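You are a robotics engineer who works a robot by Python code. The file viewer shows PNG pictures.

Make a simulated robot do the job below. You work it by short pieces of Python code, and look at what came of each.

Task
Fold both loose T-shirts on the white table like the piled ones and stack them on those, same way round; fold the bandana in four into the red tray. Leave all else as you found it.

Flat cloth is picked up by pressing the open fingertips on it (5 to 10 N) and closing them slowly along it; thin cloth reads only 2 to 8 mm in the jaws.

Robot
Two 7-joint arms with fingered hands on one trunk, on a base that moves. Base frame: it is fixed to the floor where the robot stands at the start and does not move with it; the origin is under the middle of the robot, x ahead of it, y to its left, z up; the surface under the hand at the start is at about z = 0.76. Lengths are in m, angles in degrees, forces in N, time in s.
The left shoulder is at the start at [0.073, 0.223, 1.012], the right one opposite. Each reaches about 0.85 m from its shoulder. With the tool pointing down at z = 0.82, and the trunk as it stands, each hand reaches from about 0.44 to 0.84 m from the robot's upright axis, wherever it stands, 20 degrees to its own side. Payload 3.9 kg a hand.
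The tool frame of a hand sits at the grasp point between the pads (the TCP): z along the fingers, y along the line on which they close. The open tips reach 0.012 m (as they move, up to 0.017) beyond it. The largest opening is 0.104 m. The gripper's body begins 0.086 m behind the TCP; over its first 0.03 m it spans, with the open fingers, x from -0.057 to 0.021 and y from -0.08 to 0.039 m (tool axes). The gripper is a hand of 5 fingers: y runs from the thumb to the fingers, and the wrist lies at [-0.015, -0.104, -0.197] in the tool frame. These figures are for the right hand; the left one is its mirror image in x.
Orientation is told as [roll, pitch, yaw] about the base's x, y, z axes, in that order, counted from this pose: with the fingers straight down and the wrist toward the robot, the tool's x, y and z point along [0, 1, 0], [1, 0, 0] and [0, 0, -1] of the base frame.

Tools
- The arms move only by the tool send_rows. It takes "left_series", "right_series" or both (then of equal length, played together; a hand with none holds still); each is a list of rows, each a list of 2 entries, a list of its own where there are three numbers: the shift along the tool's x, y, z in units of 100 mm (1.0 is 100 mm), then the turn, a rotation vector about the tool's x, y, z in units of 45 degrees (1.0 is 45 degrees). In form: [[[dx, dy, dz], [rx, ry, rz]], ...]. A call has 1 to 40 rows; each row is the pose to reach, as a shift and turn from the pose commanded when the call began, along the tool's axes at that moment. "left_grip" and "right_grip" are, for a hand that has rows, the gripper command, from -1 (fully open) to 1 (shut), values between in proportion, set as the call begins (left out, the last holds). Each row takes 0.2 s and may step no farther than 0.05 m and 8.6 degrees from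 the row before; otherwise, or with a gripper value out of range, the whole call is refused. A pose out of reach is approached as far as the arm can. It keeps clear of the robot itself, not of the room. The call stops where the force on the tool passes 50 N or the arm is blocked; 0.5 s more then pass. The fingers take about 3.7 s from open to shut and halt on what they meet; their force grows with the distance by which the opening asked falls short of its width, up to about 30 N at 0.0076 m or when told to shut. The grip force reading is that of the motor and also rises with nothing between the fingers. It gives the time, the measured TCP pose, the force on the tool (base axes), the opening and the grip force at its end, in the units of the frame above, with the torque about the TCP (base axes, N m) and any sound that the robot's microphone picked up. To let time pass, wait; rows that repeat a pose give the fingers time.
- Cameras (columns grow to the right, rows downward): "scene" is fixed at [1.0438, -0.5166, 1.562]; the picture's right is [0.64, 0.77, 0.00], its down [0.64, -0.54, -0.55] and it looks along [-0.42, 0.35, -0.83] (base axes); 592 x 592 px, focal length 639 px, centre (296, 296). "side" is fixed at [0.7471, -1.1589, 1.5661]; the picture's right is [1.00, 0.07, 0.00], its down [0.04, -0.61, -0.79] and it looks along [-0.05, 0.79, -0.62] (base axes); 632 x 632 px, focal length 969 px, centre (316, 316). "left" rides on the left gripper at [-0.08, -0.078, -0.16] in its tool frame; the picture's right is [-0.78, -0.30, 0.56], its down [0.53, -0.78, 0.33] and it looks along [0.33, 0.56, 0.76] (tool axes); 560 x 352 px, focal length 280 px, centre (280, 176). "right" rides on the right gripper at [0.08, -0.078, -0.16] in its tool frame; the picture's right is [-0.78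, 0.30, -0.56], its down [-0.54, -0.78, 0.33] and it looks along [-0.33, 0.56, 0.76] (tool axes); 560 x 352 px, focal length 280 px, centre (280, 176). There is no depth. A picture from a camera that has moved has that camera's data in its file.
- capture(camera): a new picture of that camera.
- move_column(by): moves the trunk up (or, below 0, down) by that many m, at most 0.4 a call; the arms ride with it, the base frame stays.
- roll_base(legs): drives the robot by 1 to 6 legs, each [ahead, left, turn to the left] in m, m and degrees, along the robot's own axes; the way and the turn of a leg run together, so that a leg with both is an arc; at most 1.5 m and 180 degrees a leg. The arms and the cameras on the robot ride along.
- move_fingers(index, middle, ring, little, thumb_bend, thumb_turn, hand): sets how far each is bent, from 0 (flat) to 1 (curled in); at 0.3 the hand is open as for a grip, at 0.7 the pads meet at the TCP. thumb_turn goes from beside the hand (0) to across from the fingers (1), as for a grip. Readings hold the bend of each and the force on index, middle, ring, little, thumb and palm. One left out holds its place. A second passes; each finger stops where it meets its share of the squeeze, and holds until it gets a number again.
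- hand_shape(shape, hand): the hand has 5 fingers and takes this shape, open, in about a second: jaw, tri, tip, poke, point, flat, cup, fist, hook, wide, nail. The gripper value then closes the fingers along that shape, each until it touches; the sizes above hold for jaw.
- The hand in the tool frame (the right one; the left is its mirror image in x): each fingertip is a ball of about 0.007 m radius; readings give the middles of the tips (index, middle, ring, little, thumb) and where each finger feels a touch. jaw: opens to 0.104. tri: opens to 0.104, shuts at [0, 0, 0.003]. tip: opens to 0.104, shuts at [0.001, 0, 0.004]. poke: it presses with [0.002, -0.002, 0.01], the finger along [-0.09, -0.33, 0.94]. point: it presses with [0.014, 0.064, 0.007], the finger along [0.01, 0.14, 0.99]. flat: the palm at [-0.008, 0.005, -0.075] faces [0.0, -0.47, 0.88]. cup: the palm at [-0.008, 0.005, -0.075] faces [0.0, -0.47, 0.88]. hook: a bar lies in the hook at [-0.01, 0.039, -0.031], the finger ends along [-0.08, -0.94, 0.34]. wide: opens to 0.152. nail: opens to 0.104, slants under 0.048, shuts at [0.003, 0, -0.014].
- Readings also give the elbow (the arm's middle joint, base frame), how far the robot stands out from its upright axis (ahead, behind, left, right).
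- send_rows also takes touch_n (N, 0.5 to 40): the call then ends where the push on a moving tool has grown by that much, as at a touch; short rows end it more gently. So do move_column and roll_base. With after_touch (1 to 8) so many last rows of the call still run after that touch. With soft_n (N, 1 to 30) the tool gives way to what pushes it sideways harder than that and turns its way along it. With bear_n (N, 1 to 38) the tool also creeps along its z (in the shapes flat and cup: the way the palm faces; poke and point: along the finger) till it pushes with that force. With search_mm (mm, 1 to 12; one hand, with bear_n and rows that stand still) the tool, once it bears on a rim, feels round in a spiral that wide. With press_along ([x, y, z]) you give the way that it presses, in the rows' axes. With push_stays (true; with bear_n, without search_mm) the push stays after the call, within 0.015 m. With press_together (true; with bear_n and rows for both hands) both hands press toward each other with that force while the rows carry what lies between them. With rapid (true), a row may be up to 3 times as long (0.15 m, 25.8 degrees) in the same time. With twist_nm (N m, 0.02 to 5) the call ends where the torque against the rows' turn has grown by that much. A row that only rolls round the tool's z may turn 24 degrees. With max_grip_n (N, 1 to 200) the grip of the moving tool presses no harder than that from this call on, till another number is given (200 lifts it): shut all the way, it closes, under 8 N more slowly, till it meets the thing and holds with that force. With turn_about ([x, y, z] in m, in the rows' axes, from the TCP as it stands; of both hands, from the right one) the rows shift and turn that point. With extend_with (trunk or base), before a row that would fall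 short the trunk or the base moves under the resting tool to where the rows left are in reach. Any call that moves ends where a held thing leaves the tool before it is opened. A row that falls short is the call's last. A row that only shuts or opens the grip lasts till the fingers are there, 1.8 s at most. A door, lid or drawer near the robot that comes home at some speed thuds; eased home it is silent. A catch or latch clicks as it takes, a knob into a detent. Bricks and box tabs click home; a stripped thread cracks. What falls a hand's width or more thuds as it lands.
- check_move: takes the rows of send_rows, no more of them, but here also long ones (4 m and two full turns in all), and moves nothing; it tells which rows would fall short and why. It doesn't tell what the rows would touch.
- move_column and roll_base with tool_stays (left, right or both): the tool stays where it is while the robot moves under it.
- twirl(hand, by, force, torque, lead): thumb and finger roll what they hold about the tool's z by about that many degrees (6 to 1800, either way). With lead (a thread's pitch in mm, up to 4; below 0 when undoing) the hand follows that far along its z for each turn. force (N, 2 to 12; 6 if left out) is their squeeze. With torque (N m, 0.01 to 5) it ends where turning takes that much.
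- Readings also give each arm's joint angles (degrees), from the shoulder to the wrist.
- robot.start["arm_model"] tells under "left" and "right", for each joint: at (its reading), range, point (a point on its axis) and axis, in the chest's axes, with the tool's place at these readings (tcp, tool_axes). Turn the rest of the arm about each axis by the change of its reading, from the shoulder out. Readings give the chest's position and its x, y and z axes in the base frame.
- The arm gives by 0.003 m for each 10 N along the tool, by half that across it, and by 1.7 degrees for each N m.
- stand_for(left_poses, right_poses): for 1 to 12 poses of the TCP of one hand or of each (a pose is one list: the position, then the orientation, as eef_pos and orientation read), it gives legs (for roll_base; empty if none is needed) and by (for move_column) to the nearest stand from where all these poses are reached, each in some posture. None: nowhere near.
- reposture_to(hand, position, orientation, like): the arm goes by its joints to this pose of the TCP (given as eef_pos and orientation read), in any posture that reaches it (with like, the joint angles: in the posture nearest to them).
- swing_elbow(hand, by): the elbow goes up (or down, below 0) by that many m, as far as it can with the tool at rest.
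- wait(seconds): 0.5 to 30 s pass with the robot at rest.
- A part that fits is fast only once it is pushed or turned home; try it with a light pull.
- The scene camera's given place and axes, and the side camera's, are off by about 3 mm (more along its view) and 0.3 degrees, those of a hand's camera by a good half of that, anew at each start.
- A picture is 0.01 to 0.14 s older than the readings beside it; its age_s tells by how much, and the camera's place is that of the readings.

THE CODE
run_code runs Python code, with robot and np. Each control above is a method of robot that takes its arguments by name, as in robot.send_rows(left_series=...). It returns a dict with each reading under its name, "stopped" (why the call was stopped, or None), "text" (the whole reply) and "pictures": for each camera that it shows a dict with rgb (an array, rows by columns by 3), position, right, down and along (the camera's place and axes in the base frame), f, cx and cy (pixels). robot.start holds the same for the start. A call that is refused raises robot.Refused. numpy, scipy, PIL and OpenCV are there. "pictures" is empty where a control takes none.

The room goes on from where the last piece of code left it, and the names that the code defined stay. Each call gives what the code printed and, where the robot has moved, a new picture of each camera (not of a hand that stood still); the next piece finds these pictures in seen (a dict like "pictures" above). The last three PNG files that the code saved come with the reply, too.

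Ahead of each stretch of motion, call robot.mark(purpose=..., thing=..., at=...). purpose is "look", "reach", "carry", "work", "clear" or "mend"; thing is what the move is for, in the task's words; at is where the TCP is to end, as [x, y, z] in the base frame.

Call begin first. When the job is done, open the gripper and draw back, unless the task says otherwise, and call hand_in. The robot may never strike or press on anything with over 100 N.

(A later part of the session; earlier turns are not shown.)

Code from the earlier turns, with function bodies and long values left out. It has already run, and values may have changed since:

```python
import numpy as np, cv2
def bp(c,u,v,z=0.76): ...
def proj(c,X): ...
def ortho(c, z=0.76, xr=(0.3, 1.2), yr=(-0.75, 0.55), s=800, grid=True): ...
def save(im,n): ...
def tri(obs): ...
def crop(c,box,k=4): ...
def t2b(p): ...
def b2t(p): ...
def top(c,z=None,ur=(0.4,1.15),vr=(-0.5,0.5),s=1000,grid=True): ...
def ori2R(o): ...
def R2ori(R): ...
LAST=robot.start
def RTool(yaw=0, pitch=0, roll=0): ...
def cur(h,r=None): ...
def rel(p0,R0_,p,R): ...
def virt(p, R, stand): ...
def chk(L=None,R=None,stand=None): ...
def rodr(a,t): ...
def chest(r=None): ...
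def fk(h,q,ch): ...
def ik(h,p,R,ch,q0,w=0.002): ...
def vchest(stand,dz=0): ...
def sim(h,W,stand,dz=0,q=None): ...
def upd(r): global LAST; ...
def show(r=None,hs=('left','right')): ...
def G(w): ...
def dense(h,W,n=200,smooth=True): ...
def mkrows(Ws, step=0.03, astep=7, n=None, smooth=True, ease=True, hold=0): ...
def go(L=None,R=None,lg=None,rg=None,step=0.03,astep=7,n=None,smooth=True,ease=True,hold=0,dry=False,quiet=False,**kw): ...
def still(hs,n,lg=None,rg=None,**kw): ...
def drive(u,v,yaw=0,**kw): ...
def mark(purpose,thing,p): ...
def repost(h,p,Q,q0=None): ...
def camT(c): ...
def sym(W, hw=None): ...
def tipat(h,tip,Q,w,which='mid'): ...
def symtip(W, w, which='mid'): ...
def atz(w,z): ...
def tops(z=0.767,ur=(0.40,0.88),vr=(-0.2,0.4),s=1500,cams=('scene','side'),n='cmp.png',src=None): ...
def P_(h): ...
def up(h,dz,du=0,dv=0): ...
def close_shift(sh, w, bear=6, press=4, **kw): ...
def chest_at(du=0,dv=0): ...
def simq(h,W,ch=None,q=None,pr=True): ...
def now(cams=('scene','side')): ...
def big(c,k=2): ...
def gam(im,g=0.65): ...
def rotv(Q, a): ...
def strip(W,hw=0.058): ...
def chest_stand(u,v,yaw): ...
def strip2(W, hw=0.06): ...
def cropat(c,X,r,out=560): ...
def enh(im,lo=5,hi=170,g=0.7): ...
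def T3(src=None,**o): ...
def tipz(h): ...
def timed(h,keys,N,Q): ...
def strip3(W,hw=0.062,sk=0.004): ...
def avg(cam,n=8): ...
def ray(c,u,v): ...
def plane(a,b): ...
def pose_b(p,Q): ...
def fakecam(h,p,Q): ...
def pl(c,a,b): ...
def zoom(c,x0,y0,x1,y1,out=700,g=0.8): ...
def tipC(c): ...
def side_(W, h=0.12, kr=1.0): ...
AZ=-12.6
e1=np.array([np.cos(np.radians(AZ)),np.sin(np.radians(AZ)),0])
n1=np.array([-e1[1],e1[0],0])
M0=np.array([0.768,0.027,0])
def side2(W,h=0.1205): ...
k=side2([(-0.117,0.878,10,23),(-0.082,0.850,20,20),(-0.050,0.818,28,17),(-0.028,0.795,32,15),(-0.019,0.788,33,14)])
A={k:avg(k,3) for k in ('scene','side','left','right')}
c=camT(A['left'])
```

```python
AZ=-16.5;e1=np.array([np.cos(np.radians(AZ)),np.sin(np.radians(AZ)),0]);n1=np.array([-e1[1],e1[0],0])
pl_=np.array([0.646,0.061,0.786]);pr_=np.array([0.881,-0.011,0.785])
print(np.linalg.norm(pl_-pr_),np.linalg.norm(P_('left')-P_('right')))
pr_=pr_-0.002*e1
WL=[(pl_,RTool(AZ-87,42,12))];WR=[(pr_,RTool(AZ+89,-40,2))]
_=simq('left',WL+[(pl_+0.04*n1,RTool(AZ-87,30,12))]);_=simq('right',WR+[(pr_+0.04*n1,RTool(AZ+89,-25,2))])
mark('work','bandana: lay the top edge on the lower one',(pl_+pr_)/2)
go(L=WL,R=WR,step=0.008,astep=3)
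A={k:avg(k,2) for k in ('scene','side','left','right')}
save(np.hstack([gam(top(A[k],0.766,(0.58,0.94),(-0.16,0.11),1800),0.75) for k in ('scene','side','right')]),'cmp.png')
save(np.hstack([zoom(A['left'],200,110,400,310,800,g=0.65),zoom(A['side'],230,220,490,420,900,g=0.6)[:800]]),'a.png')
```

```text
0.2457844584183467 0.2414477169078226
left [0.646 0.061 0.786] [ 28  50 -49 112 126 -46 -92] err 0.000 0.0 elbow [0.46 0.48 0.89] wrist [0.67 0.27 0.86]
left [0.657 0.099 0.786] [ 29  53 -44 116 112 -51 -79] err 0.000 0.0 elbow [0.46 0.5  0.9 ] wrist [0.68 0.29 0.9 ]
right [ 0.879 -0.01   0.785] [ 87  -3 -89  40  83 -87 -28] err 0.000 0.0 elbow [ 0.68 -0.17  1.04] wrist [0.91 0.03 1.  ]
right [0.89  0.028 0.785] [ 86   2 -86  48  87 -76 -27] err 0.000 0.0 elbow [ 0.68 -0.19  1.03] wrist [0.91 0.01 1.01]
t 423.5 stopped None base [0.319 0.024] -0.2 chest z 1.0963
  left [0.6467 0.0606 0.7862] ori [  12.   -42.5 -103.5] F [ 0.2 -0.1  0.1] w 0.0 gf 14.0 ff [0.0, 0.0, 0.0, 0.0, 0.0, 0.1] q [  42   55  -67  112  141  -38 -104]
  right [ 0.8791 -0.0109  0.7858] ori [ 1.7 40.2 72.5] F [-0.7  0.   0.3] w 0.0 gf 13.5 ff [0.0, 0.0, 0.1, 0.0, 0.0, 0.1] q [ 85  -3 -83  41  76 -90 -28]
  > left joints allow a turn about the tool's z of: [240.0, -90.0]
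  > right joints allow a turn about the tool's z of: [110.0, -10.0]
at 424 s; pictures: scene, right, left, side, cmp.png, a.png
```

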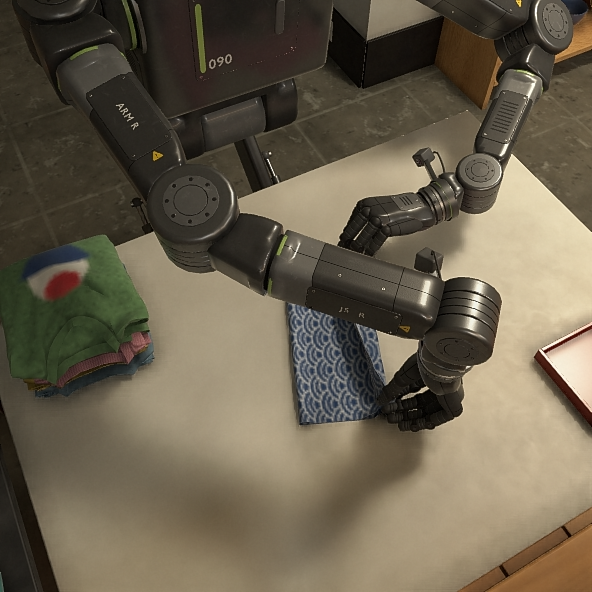

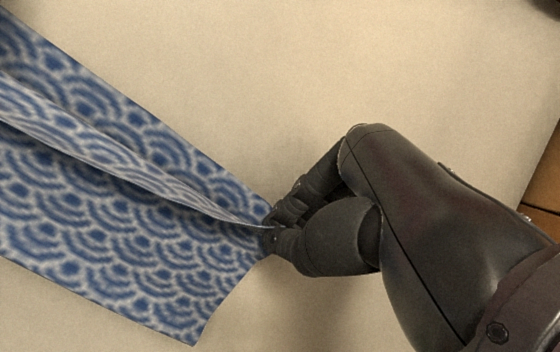

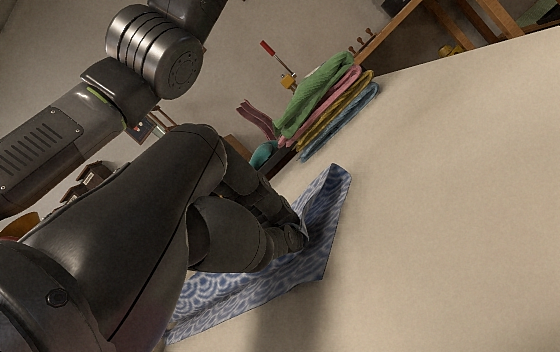

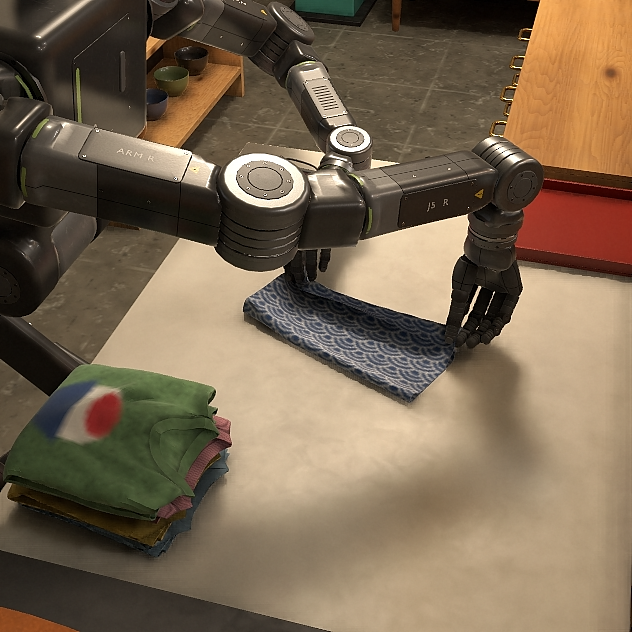

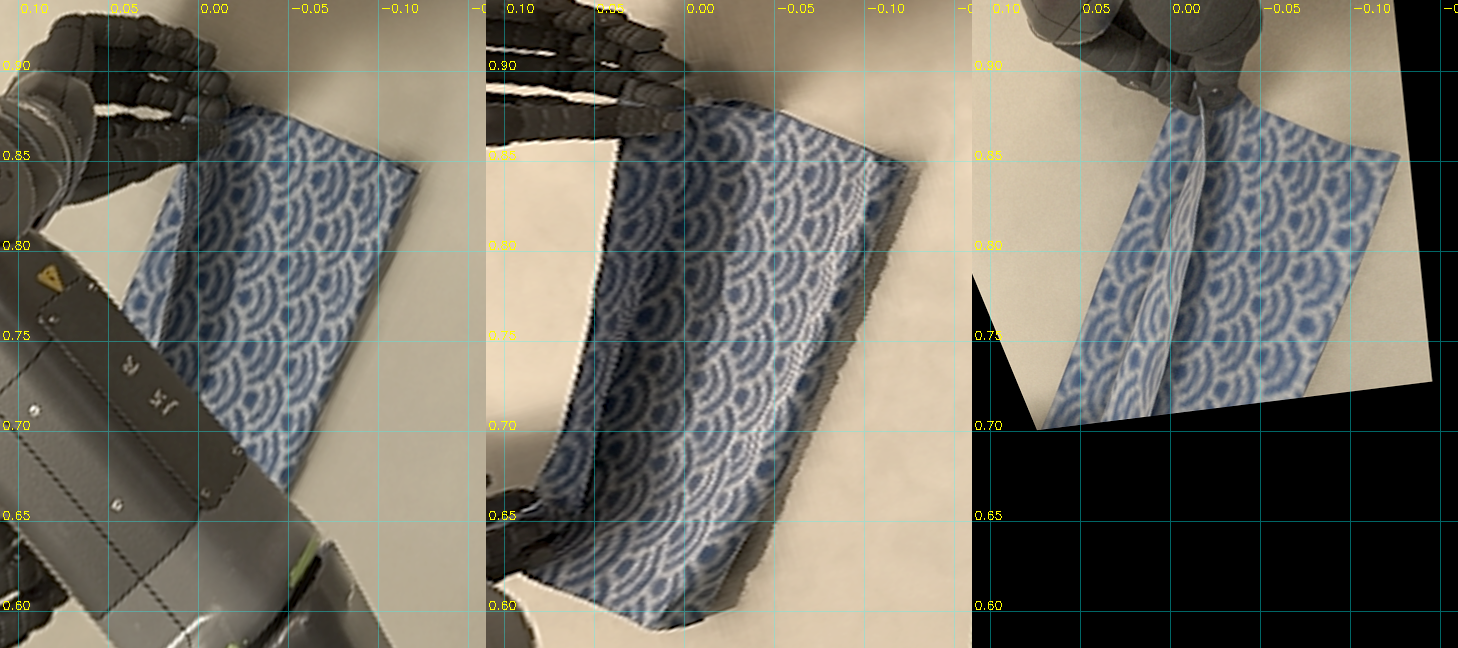

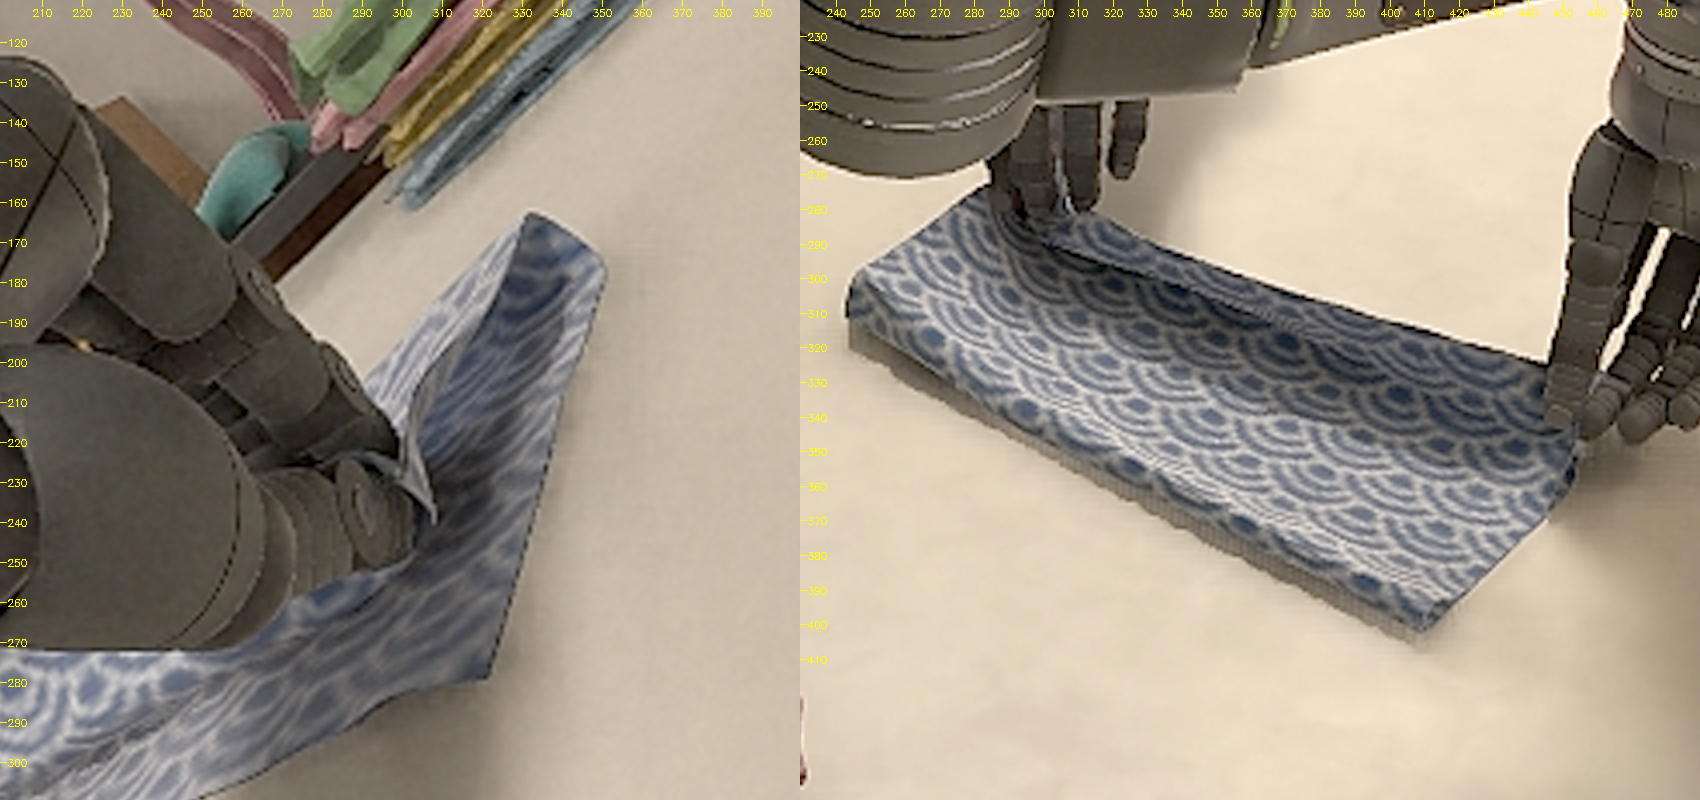

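```python
mark('clear','bandana',(pl_+pr_)/2+0.05*n1+[0,0,0.06])
go(L=[(pl_+0.004*n1+[0,0,0.006],RTool(AZ-87,38,12))],R=[(pr_+0.004*n1+[0,0,0.005],RTool(AZ+89,-36,2))],lg=G(0.022),rg=G(0.022),n=3,hold=2,quiet=True)
WL=[(pl_+0.035*n1+[0,0,0.003],RTool(AZ-87,24,10)),(pl_+0.06*n1+[0,0,0.008],RTool(AZ-87,16,8)),(pl_+0.075*n1+[0.02,0,0.07],RTool(AZ-75,8,4))]
WR=[(pr_+0.030*n1+[0,0,0.002],RTool(AZ+89,-24,2)),(pr_+0.048*n1+[0,0,0.008],RTool(AZ+89,-16,2)),(pr_+0.035*n1+[0,0,0.07],RTool(AZ+75,-6,4))]
_=simq('left',WL);_=simq('right',WR)
go(L=WL,R=WR,step=0.014,astep=5)
A={k:avg(k,3) for k in ('scene','side','left','right')}
save(np.hstack([gam(top(A[k],0.766,(0.56,0.94),(-0.16,0.15),1450),0.75) for k in ('scene','side','left','right')]),'cmp.png')
save(np.hstack([zoom(A['left'],220,60,520,352,800,g=0.65),zoom(A['side'],230,220,490,420,900,g=0.6)[:800]]),'a.png')
```

```text
left [0.656 0.095 0.789] [ 52  58 -69 118 114 -42 -74] err 0.000 0.0 elbow [0.5  0.51 0.96] wrist [0.68 0.27 0.93]
left [0.663 0.119 0.794] [ 55  59 -67 119 107 -50 -64] err 0.000 0.0 elbow [0.51 0.52 0.97] wrist [0.69 0.27 0.95]
left [0.687 0.133 0.856] [ 66  59 -65 123  98 -57 -37] err 0.000 0.0 elbow [0.53 0.52 1.  ] wrist [0.69 0.26 1.04]
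right [0.888 0.018 0.787] [ 84   4 -82  52  83 -77 -26] err 0.000 0.0 elbow [ 0.68 -0.21  1.03] wrist [ 0.9  -0.    1.01]
right [0.893 0.036 0.793] [ 84   7 -80  55  86 -71 -27] err 0.000 0.0 elbow [ 0.68 -0.22  1.02] wrist [ 0.9  -0.02  1.01]
right [0.889 0.023 0.855] [ 85  19 -76  73  84 -66  -6] err 0.000 0.0 elbow [ 0.67 -0.29  1.03] wrist [ 0.87 -0.06  1.06]
t 427.6 stopped None base [0.319 0.024] -0.2 chest z 1.0962
  left [0.6875 0.1333 0.8553] ori [  3.9  -7.7 -91.6] F [-0.2 -0.2 -0.3] w 0.0236 gf 0.0 ff [0.0, 0.0, 0.1, 0.1, 0.0, 0.0] q [ 82  61 -84 124 104 -49 -40]
  right [0.8887 0.0224 0.8543] ori [ 3.9  5.8 58.4] F [ 0.5  0.2 -0.4] w 0.0219 gf 0.1 ff [0.1, 0.0, 0.1, 0.0, 0.0, 0.0] q [ 80  18 -68  74  77 -70  -6]
  > left joints allow a turn about the tool's z of: [170.0, -60.0]
  > right joints allow a turn about the tool's z of: [140.0, -60.0]
at 428 s; pictures: scene, right, left, side, cmp.png, a.png
```

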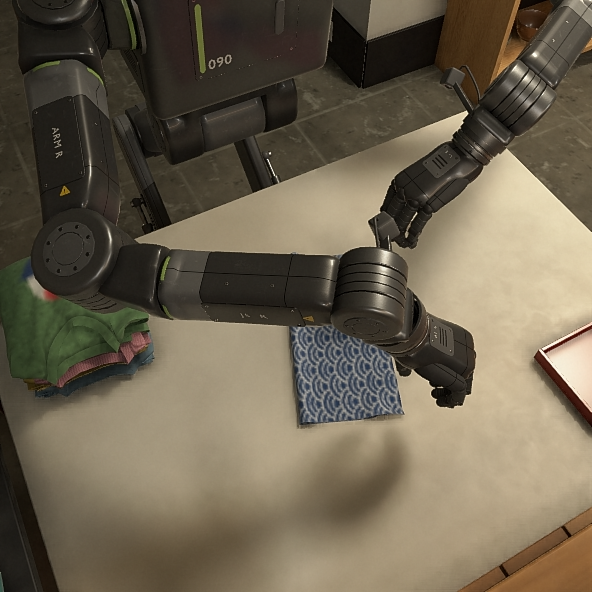

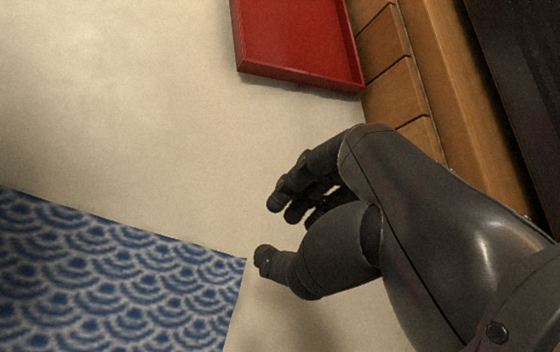

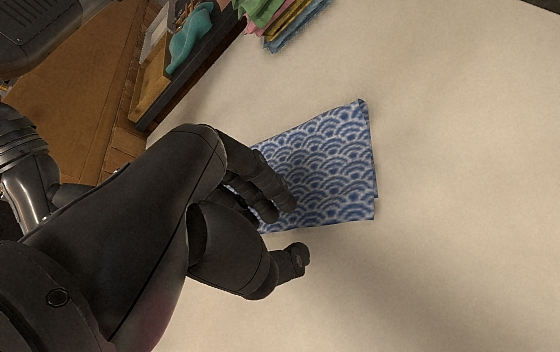

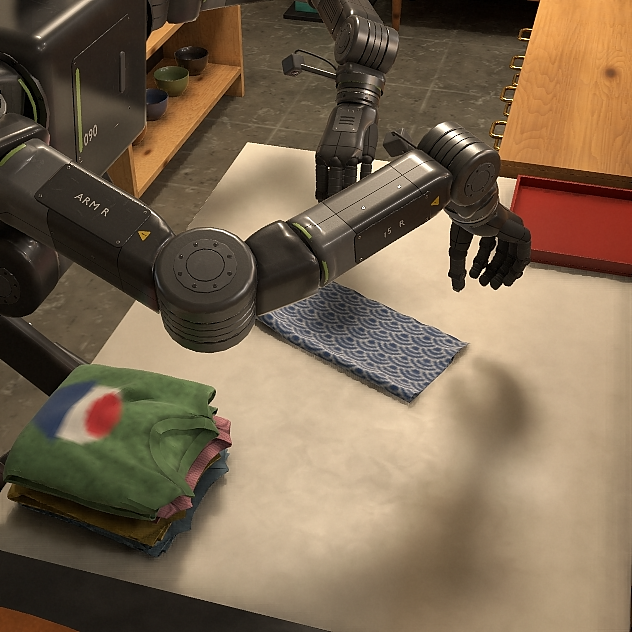

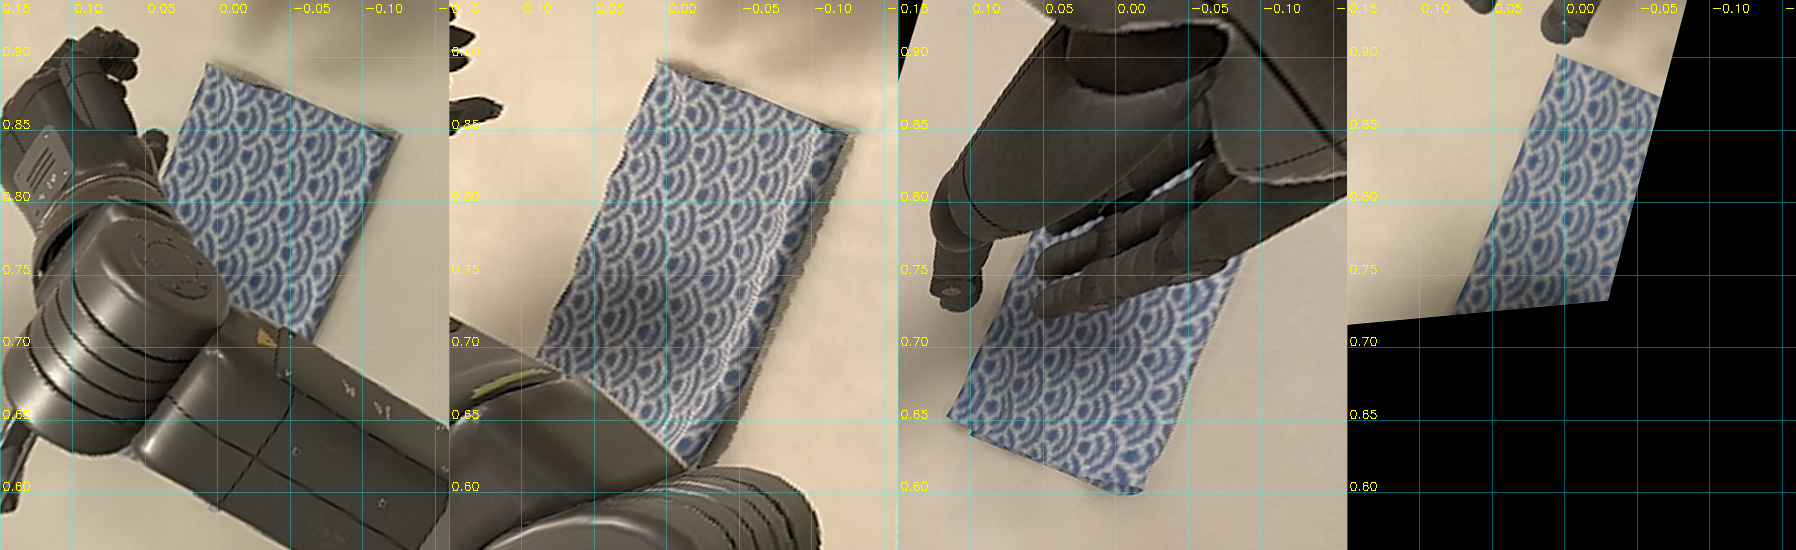

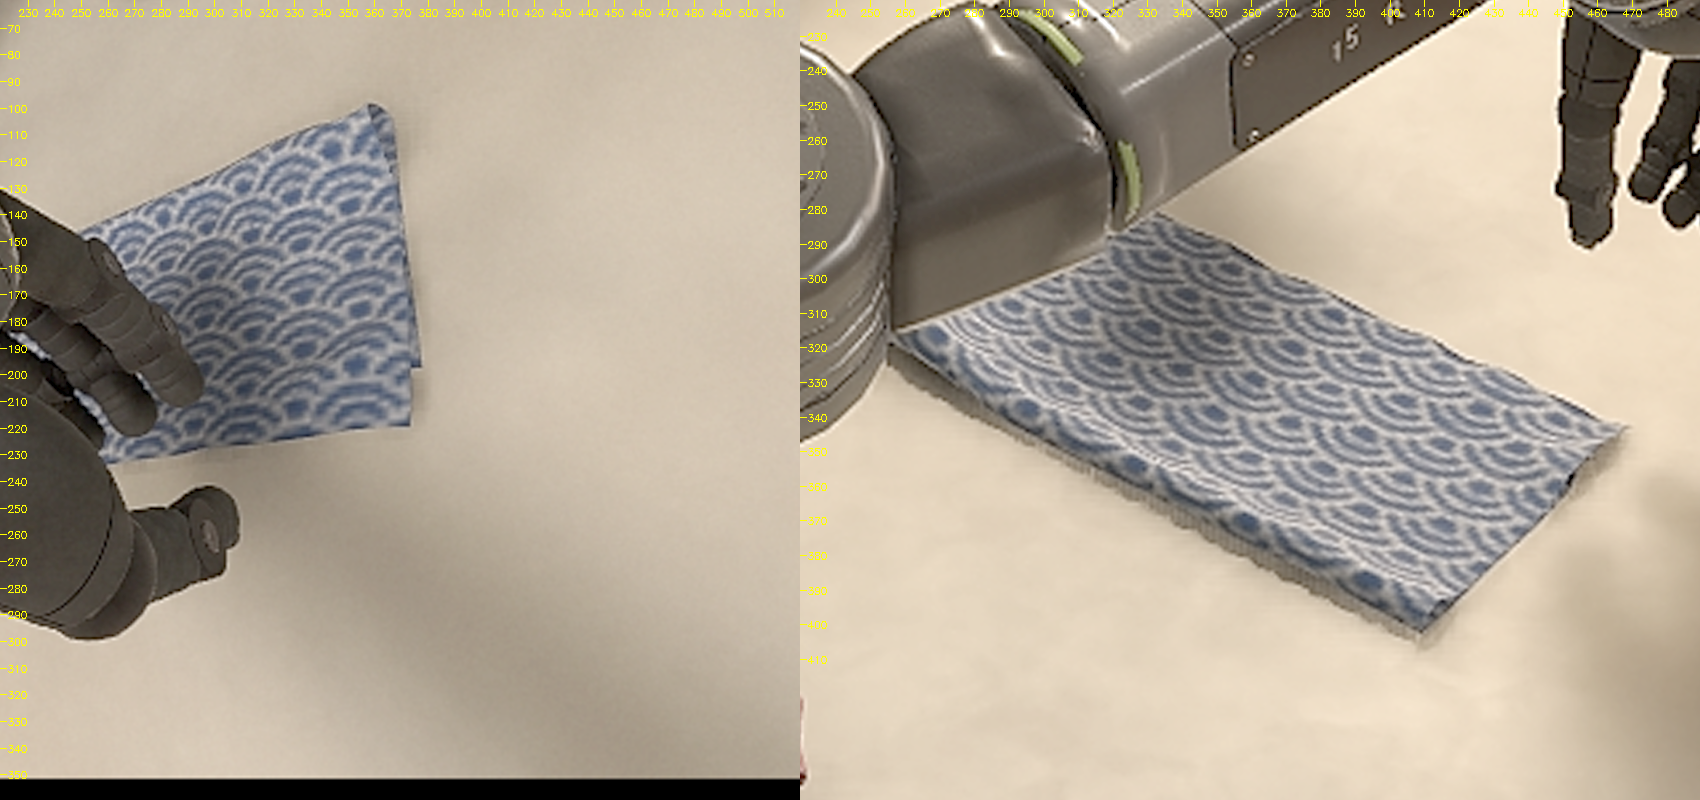

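```python
c=camT(A['right']);print(bp(c,246,259,0.768).round(3),bp(c,224,351,0.767).round(3))
c=camT(A['left']);print([bp(c,*uv,z).round(3) for uv,z in (((373,219),0.767),((377,197),0.764),((360,99),0.775))])
Fo=T3(A,scene=(403,414),side=(469,343),right=(246,259));Ff=T3(A,scene=(300,426),side=(409,402))
AZ=-23.0;e1=np.array([np.cos(np.radians(AZ)),np.sin(np.radians(AZ)),0]);n1=np.array([-e1[1],e1[0],0])
Em=np.array([0.8735,-0.061,0])
QP=RTool(AZ,0,0);pP=Em-0.029*e1-0.003*n1
WL=[(pP+[-0.06,0.08,0.85],RTool(-52,4,0)),(pP+[0,0,0.80],QP)]
WR=[(np.array([0.86,-0.14,0.92]),RTool(30,0,12)),(np.array([0.78,-0.25,0.98]),RTool(8,0,12))]
_=simq('left',WL);_=simq('right',WR)
mark('reach','bandana: far end of the half-folded strip',pP+[0,0,0.776])
go(L=WL,R=WR,lg=G(0.036),step=0.025,astep=6)
A={k:avg(k,2) for k in ('scene','side','left','right')}
save(np.hstack([gam(top(A[k],0.767,(0.76,0.94),(-0.16,0.05),2800),0.7) for k in ('scene','left','right')]),'cmp.png')
```

```text
[0.901 0.005 0.768] [ 0.874 -0.066  0.767]
[array([0.653, 0.116, 0.767]), array([0.641, 0.098, 0.764]), array([ 0.6  , -0.007,  0.775])]
[0.898 0.004 0.77 ] [[0.5, 1.4], [0.1, -1.2], [-1.7, 1.1]]
[ 0.846 -0.123  0.766] [[0.0, 0.1], [-0.1, -0.1]]
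left [0.786 0.028 0.85 ] [ 78  35 -78 112  59 -60  27] err 0.000 0.0 elbow [0.63 0.42 1.01] wrist [0.72 0.13 1.04]
left [ 0.846 -0.052  0.8  ] [ 77  12 -83  91  40 -72  58] err 0.000 0.0 elbow [0.67 0.29 0.99] wrist [0.76 0.   1.  ]
right [ 0.86 -0.14  0.92] [ 78  49 -61  99  80 -67  20] err 0.000 0.0 elbow [ 0.58 -0.44  1.03] wrist [ 0.8  -0.24  1.11]
right [ 0.78 -0.25  0.98] [ 83  73 -59 119  81 -72  42] err 0.000 0.0 elbow [ 0.47 -0.51  1.08] wrist [ 0.68 -0.32  1.17]
t 431.8 stopped None base [0.319 0.024] -0.2 chest z 1.095
  left [ 0.8462 -0.0528  0.8023] ori [ -0.2  -0.2 -22.8] F [-0.4 -0.2  0.4] w 0.0363 gf 0.0 ff [0.0, 0.0, 0.0, 0.1, 0.1, 0.0] q [ 82  13 -88  92  44 -69  63]
  right [ 0.7793 -0.2502  0.9799] ori [12.1 -0.3  8.2] F [ 0.8  0.2 -0.2] w 0.0219 gf 0.1 ff [0.0, 0.0, 0.1, 0.0, 0.0, 0.0] q [ 76  72 -50 120  80 -74  42]
  > left joints allow a turn about the tool's z of: [120.0, -100.0]
  > right joints allow a turn about the tool's z of: [160.0, -190.0]
at 432 s; pictures: scene, right, left, side, cmp.png
```

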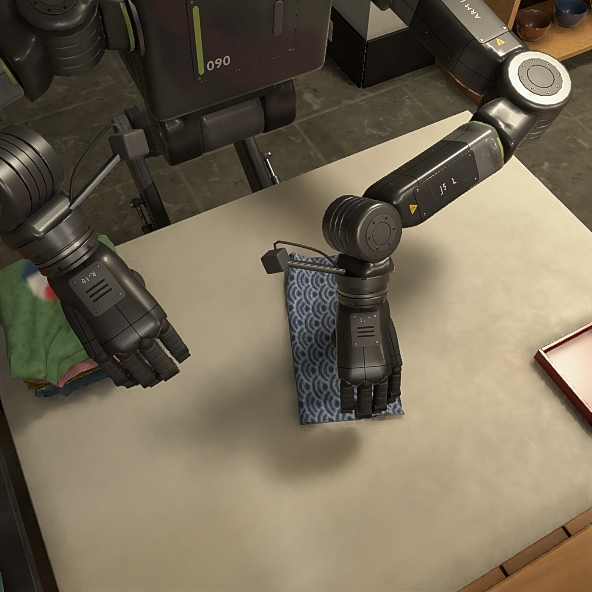

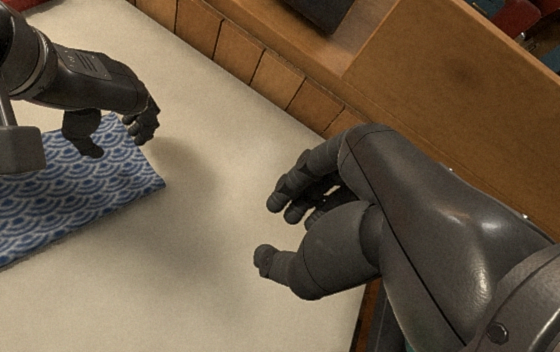

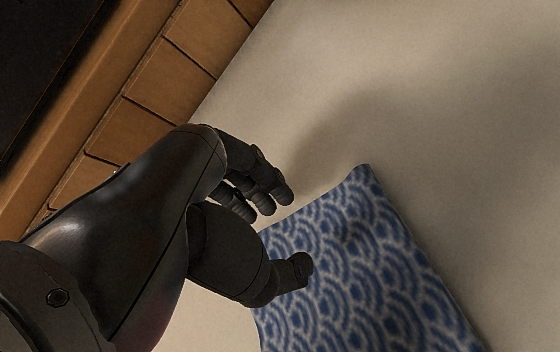

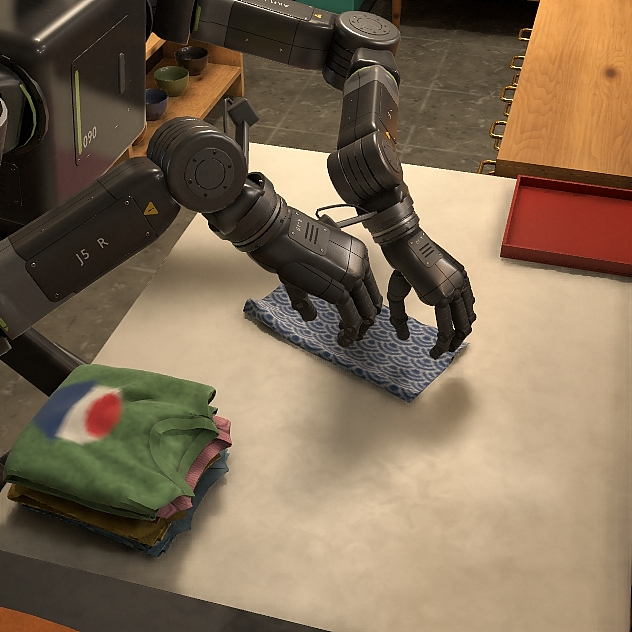

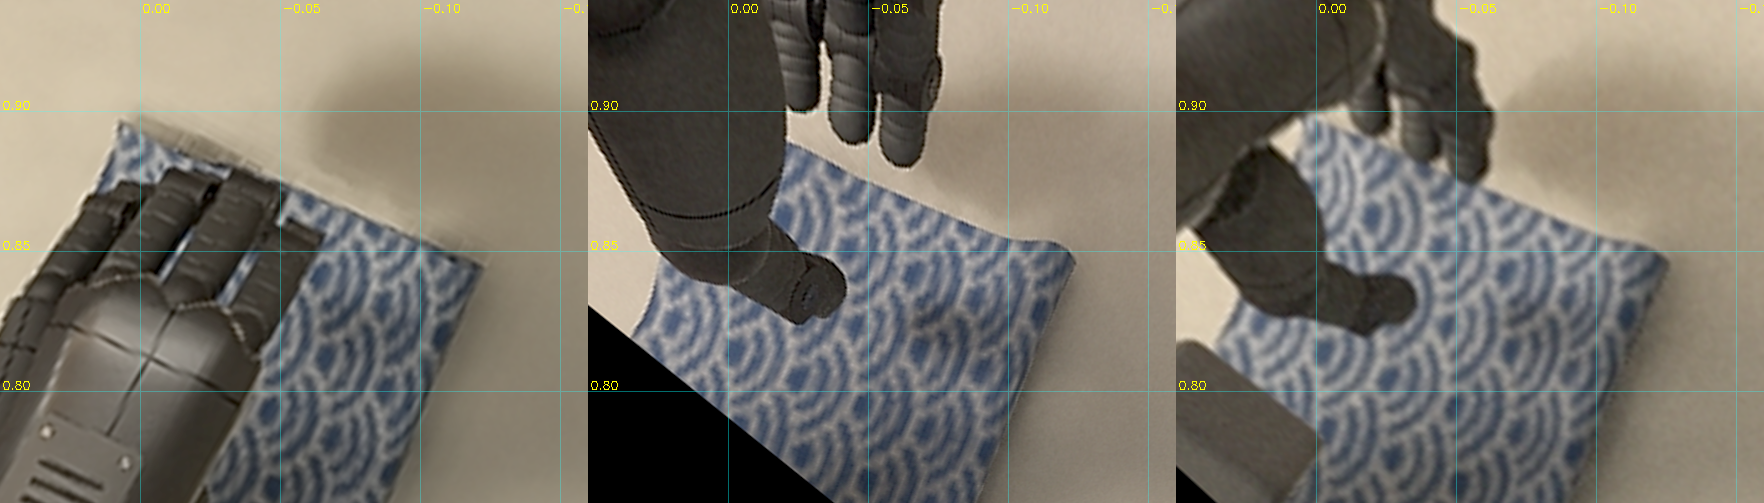

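```python
go(L=[(pP-0.001*e1+[0,0,0.779],QP)],n=4,quiet=True)
close_shift({'left':[0,0,0]},0.037,bear=6,press=4,max_grip_n=14)
S=now(['scene','side','left','right'])
X=P_('left')
ims=[gam(cropat(S[k],X,0.09,700),0.65) for k in ('scene','side','left','right')]
save(np.vstack([np.hstack(ims[:2]),np.hstack(ims[2:])]),'a.png');print(LAST['left_fingertips'])
```

```text
pressed [([0.8452, -0.0519, 0.7722], 6.0)]
t 438.2 stopped None base [0.319 0.024] -0.2 chest z 1.0951
  left [ 0.8448 -0.0532  0.7731] ori [ -0.3  -0.3 -23.3] F [ 0.1 -0.6  5.7] w 0.0 gf 14.3 ff [0.0, 0.0, 0.0, 0.0, 0.0, 0.0] q [ 79  13 -90  90  40 -66  63]
  > left joints allow a turn about the tool's z of: [110.0, -100.0]
[[-0.0059, 0.0039, 0.0041], [0.0113, 0.0036, 0.0041], [0.0273, 0.0001, 0.0001], [0.0425, 0.0012, -0.0122], [0.0017, -0.0082, 0.0039]]
at 438 s; pictures: scene, left, side, a.png
```

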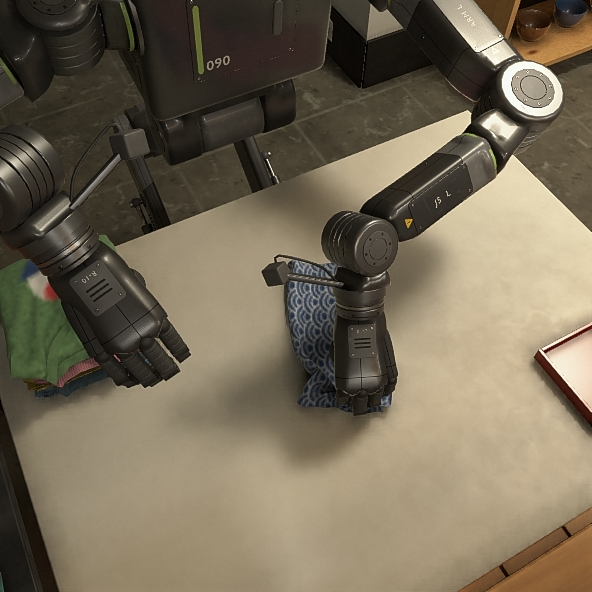

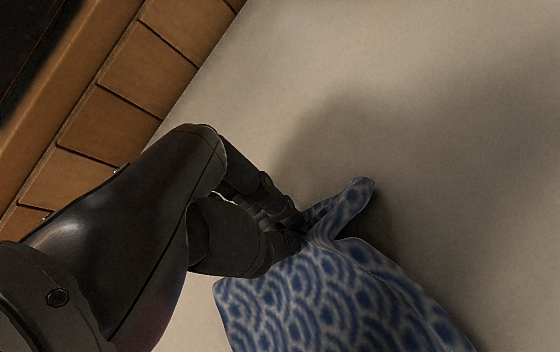

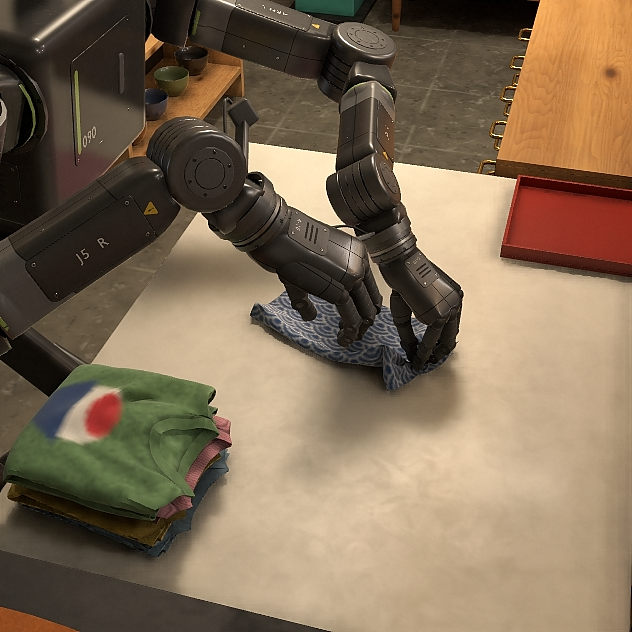

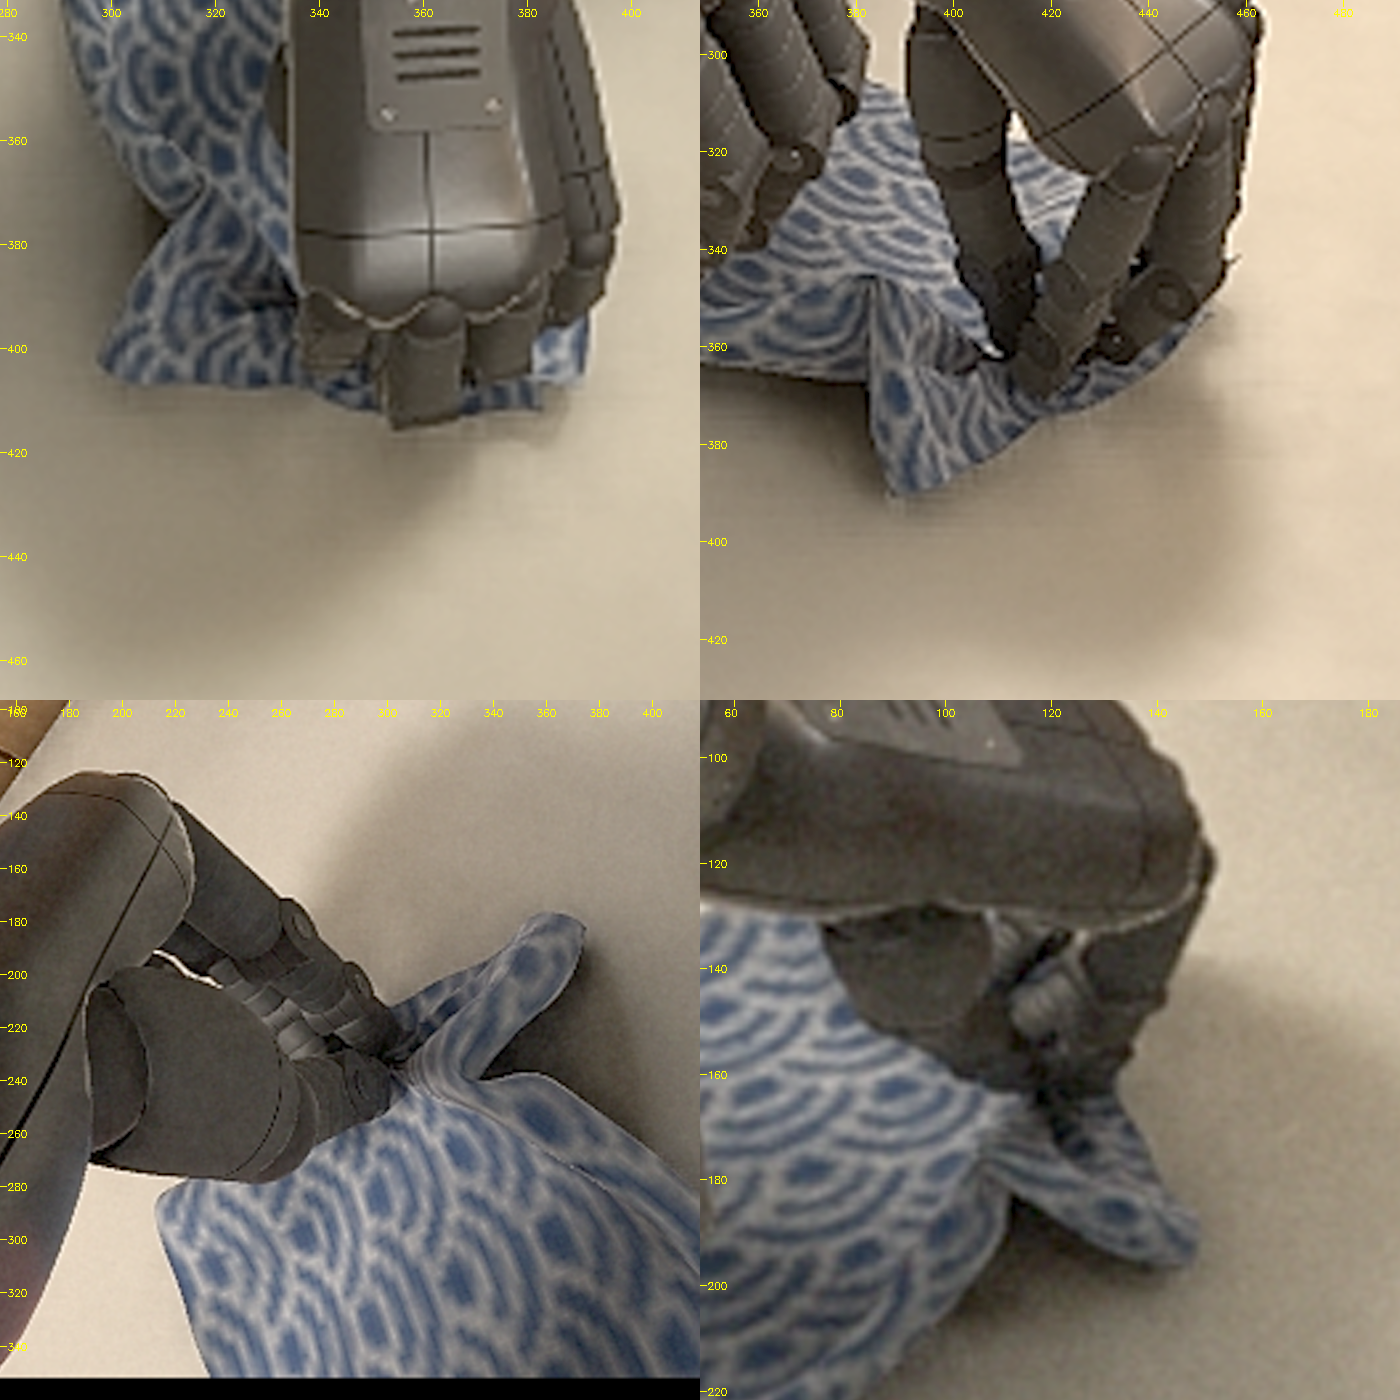

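```python
mark('carry','bandana: lift the strip by its end',pP+[0,0,0.81])
go(L=[(pP-0.006*e1+[0,0,0.808],QP)],step=0.01)
S=now(['scene','side','left','right'])
X=P_('left')-[0,0,0.02]
ims=[gam(cropat(S[k],X,0.10,700),0.65) for k in ('scene','side','left','right')]
save(np.vstack([np.hstack(ims[:2]),np.hstack(ims[2:])]),'a.png');print(LAST['left_fingertips'])
```

```text
t 439.8 stopped None base [0.319 0.024] -0.2 chest z 1.095
  left [ 0.8402 -0.0491  0.8059] ori [  0.3   0.2 -22.8] F [-0.1  0.1 -0.2] w 0.0 gf 14.0 ff [0.1, 0.0, 0.0, 0.0, 0.1, 0.0] q [ 82  14 -87  93  44 -71  62]
  > left joints allow a turn about the tool's z of: [120.0, -110.0]
[[-0.0062, 0.0038, 0.005], [0.0113, 0.0036, 0.0041], [0.0263, -0.0011, 0.0006], [0.0425, 0.0012, -0.0122], [0.0017, -0.0082, 0.0039]]
at 440 s; pictures: scene, left, side, a.png
```

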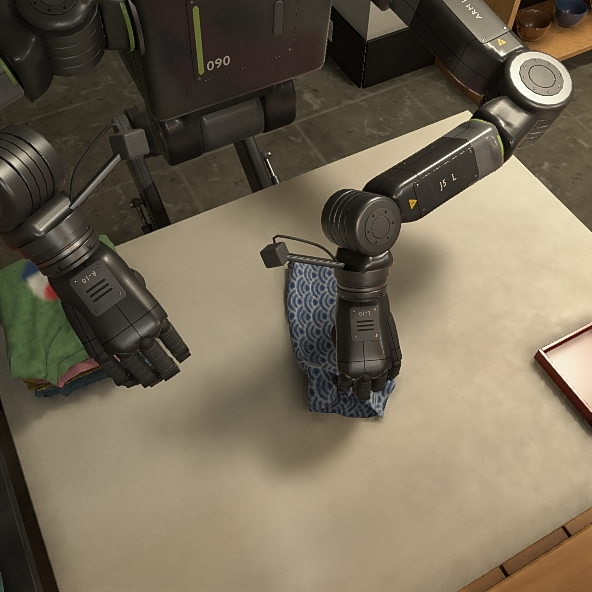

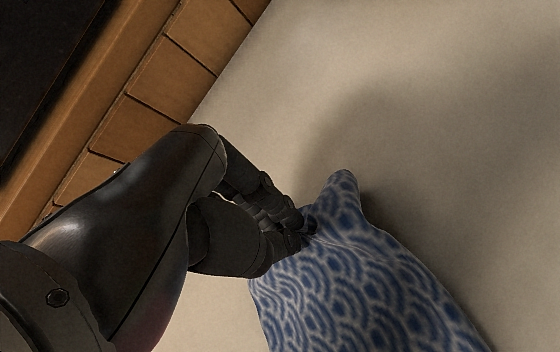

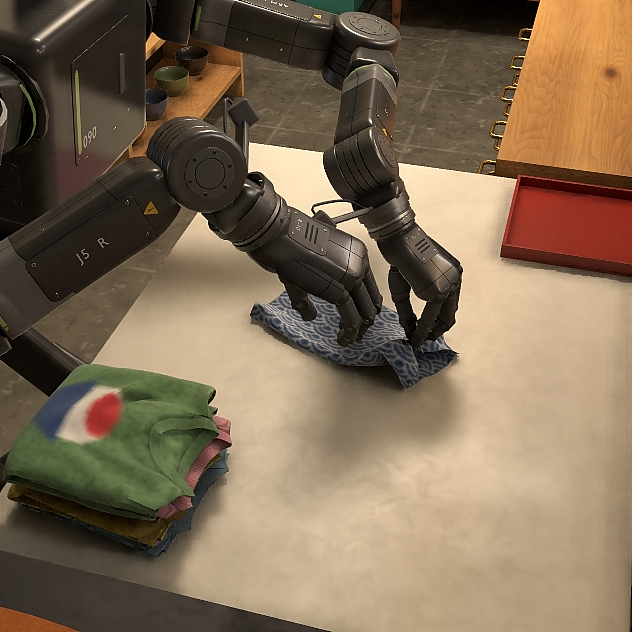

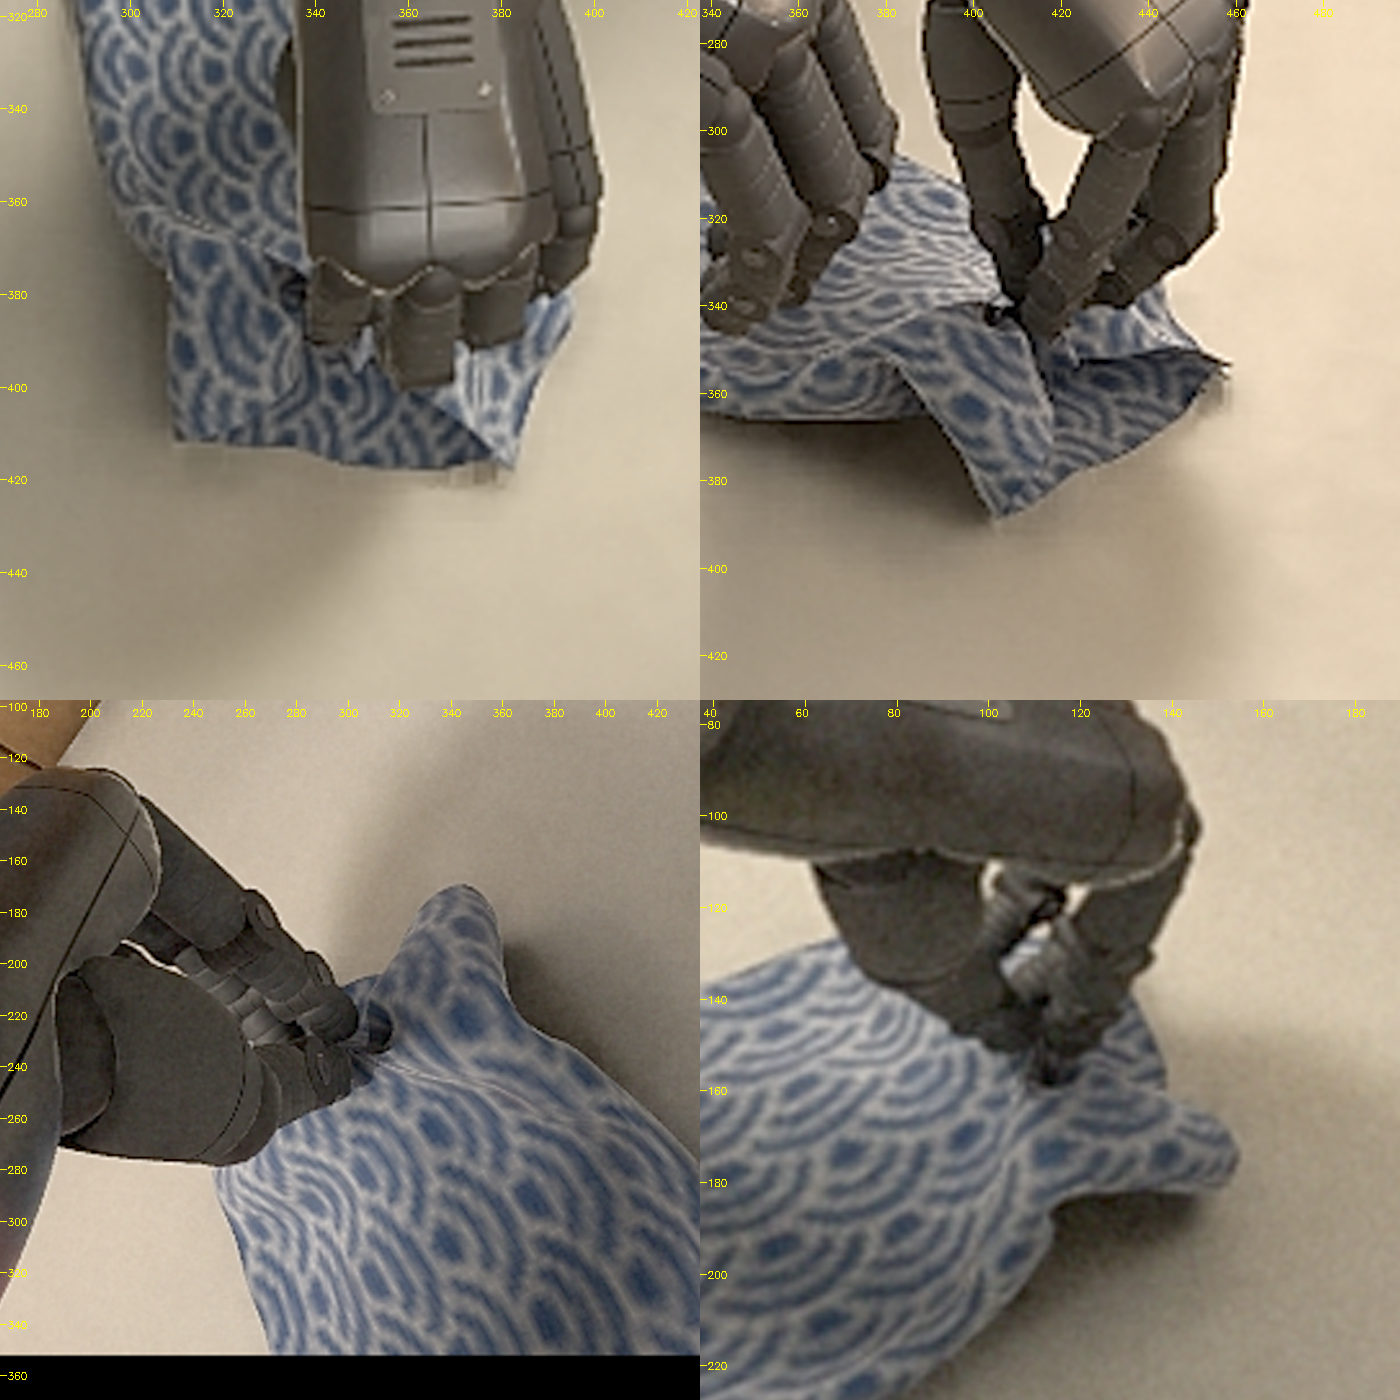

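```python
go(L=[(pP-0.025*e1+[0,0.01,0.865],RTool(AZ+5,0,0))],step=0.012)
S={k:avg(k,3) for k in ('scene','side','left','right')}
X=P_('left')-[0,0,0.05]
ims=[gam(cropat(S[k],X,0.13,750),0.6) for k in ('scene','side','left','right')]
save(np.vstack([np.hstack(ims[:2]),np.hstack(ims[2:])]),'a.png');print(LAST['left_fingertips'])
```

```text
t 441.6 stopped None base [0.319 0.024] -0.2 chest z 1.0953
  left [ 0.8224 -0.0327  0.8649] ori [  0.3   0.2 -18.1] F [-0.3  0.1  0. ] w 0.0 gf 14.2 ff [0.0, 0.1, 0.1, 0.1, 0.1, 0.1] q [ 87  16 -84 101  48 -81  68]
  > left joints allow a turn about the tool's z of: [150.0, -130.0]
[[-0.0062, 0.0038, 0.005], [0.0113, 0.0036, 0.0041], [0.0263, -0.0011, 0.0006], [0.0425, 0.0012, -0.0122], [0.0017, -0.0082, 0.0039]]
at 442 s; pictures: scene, left, side, a.png
```

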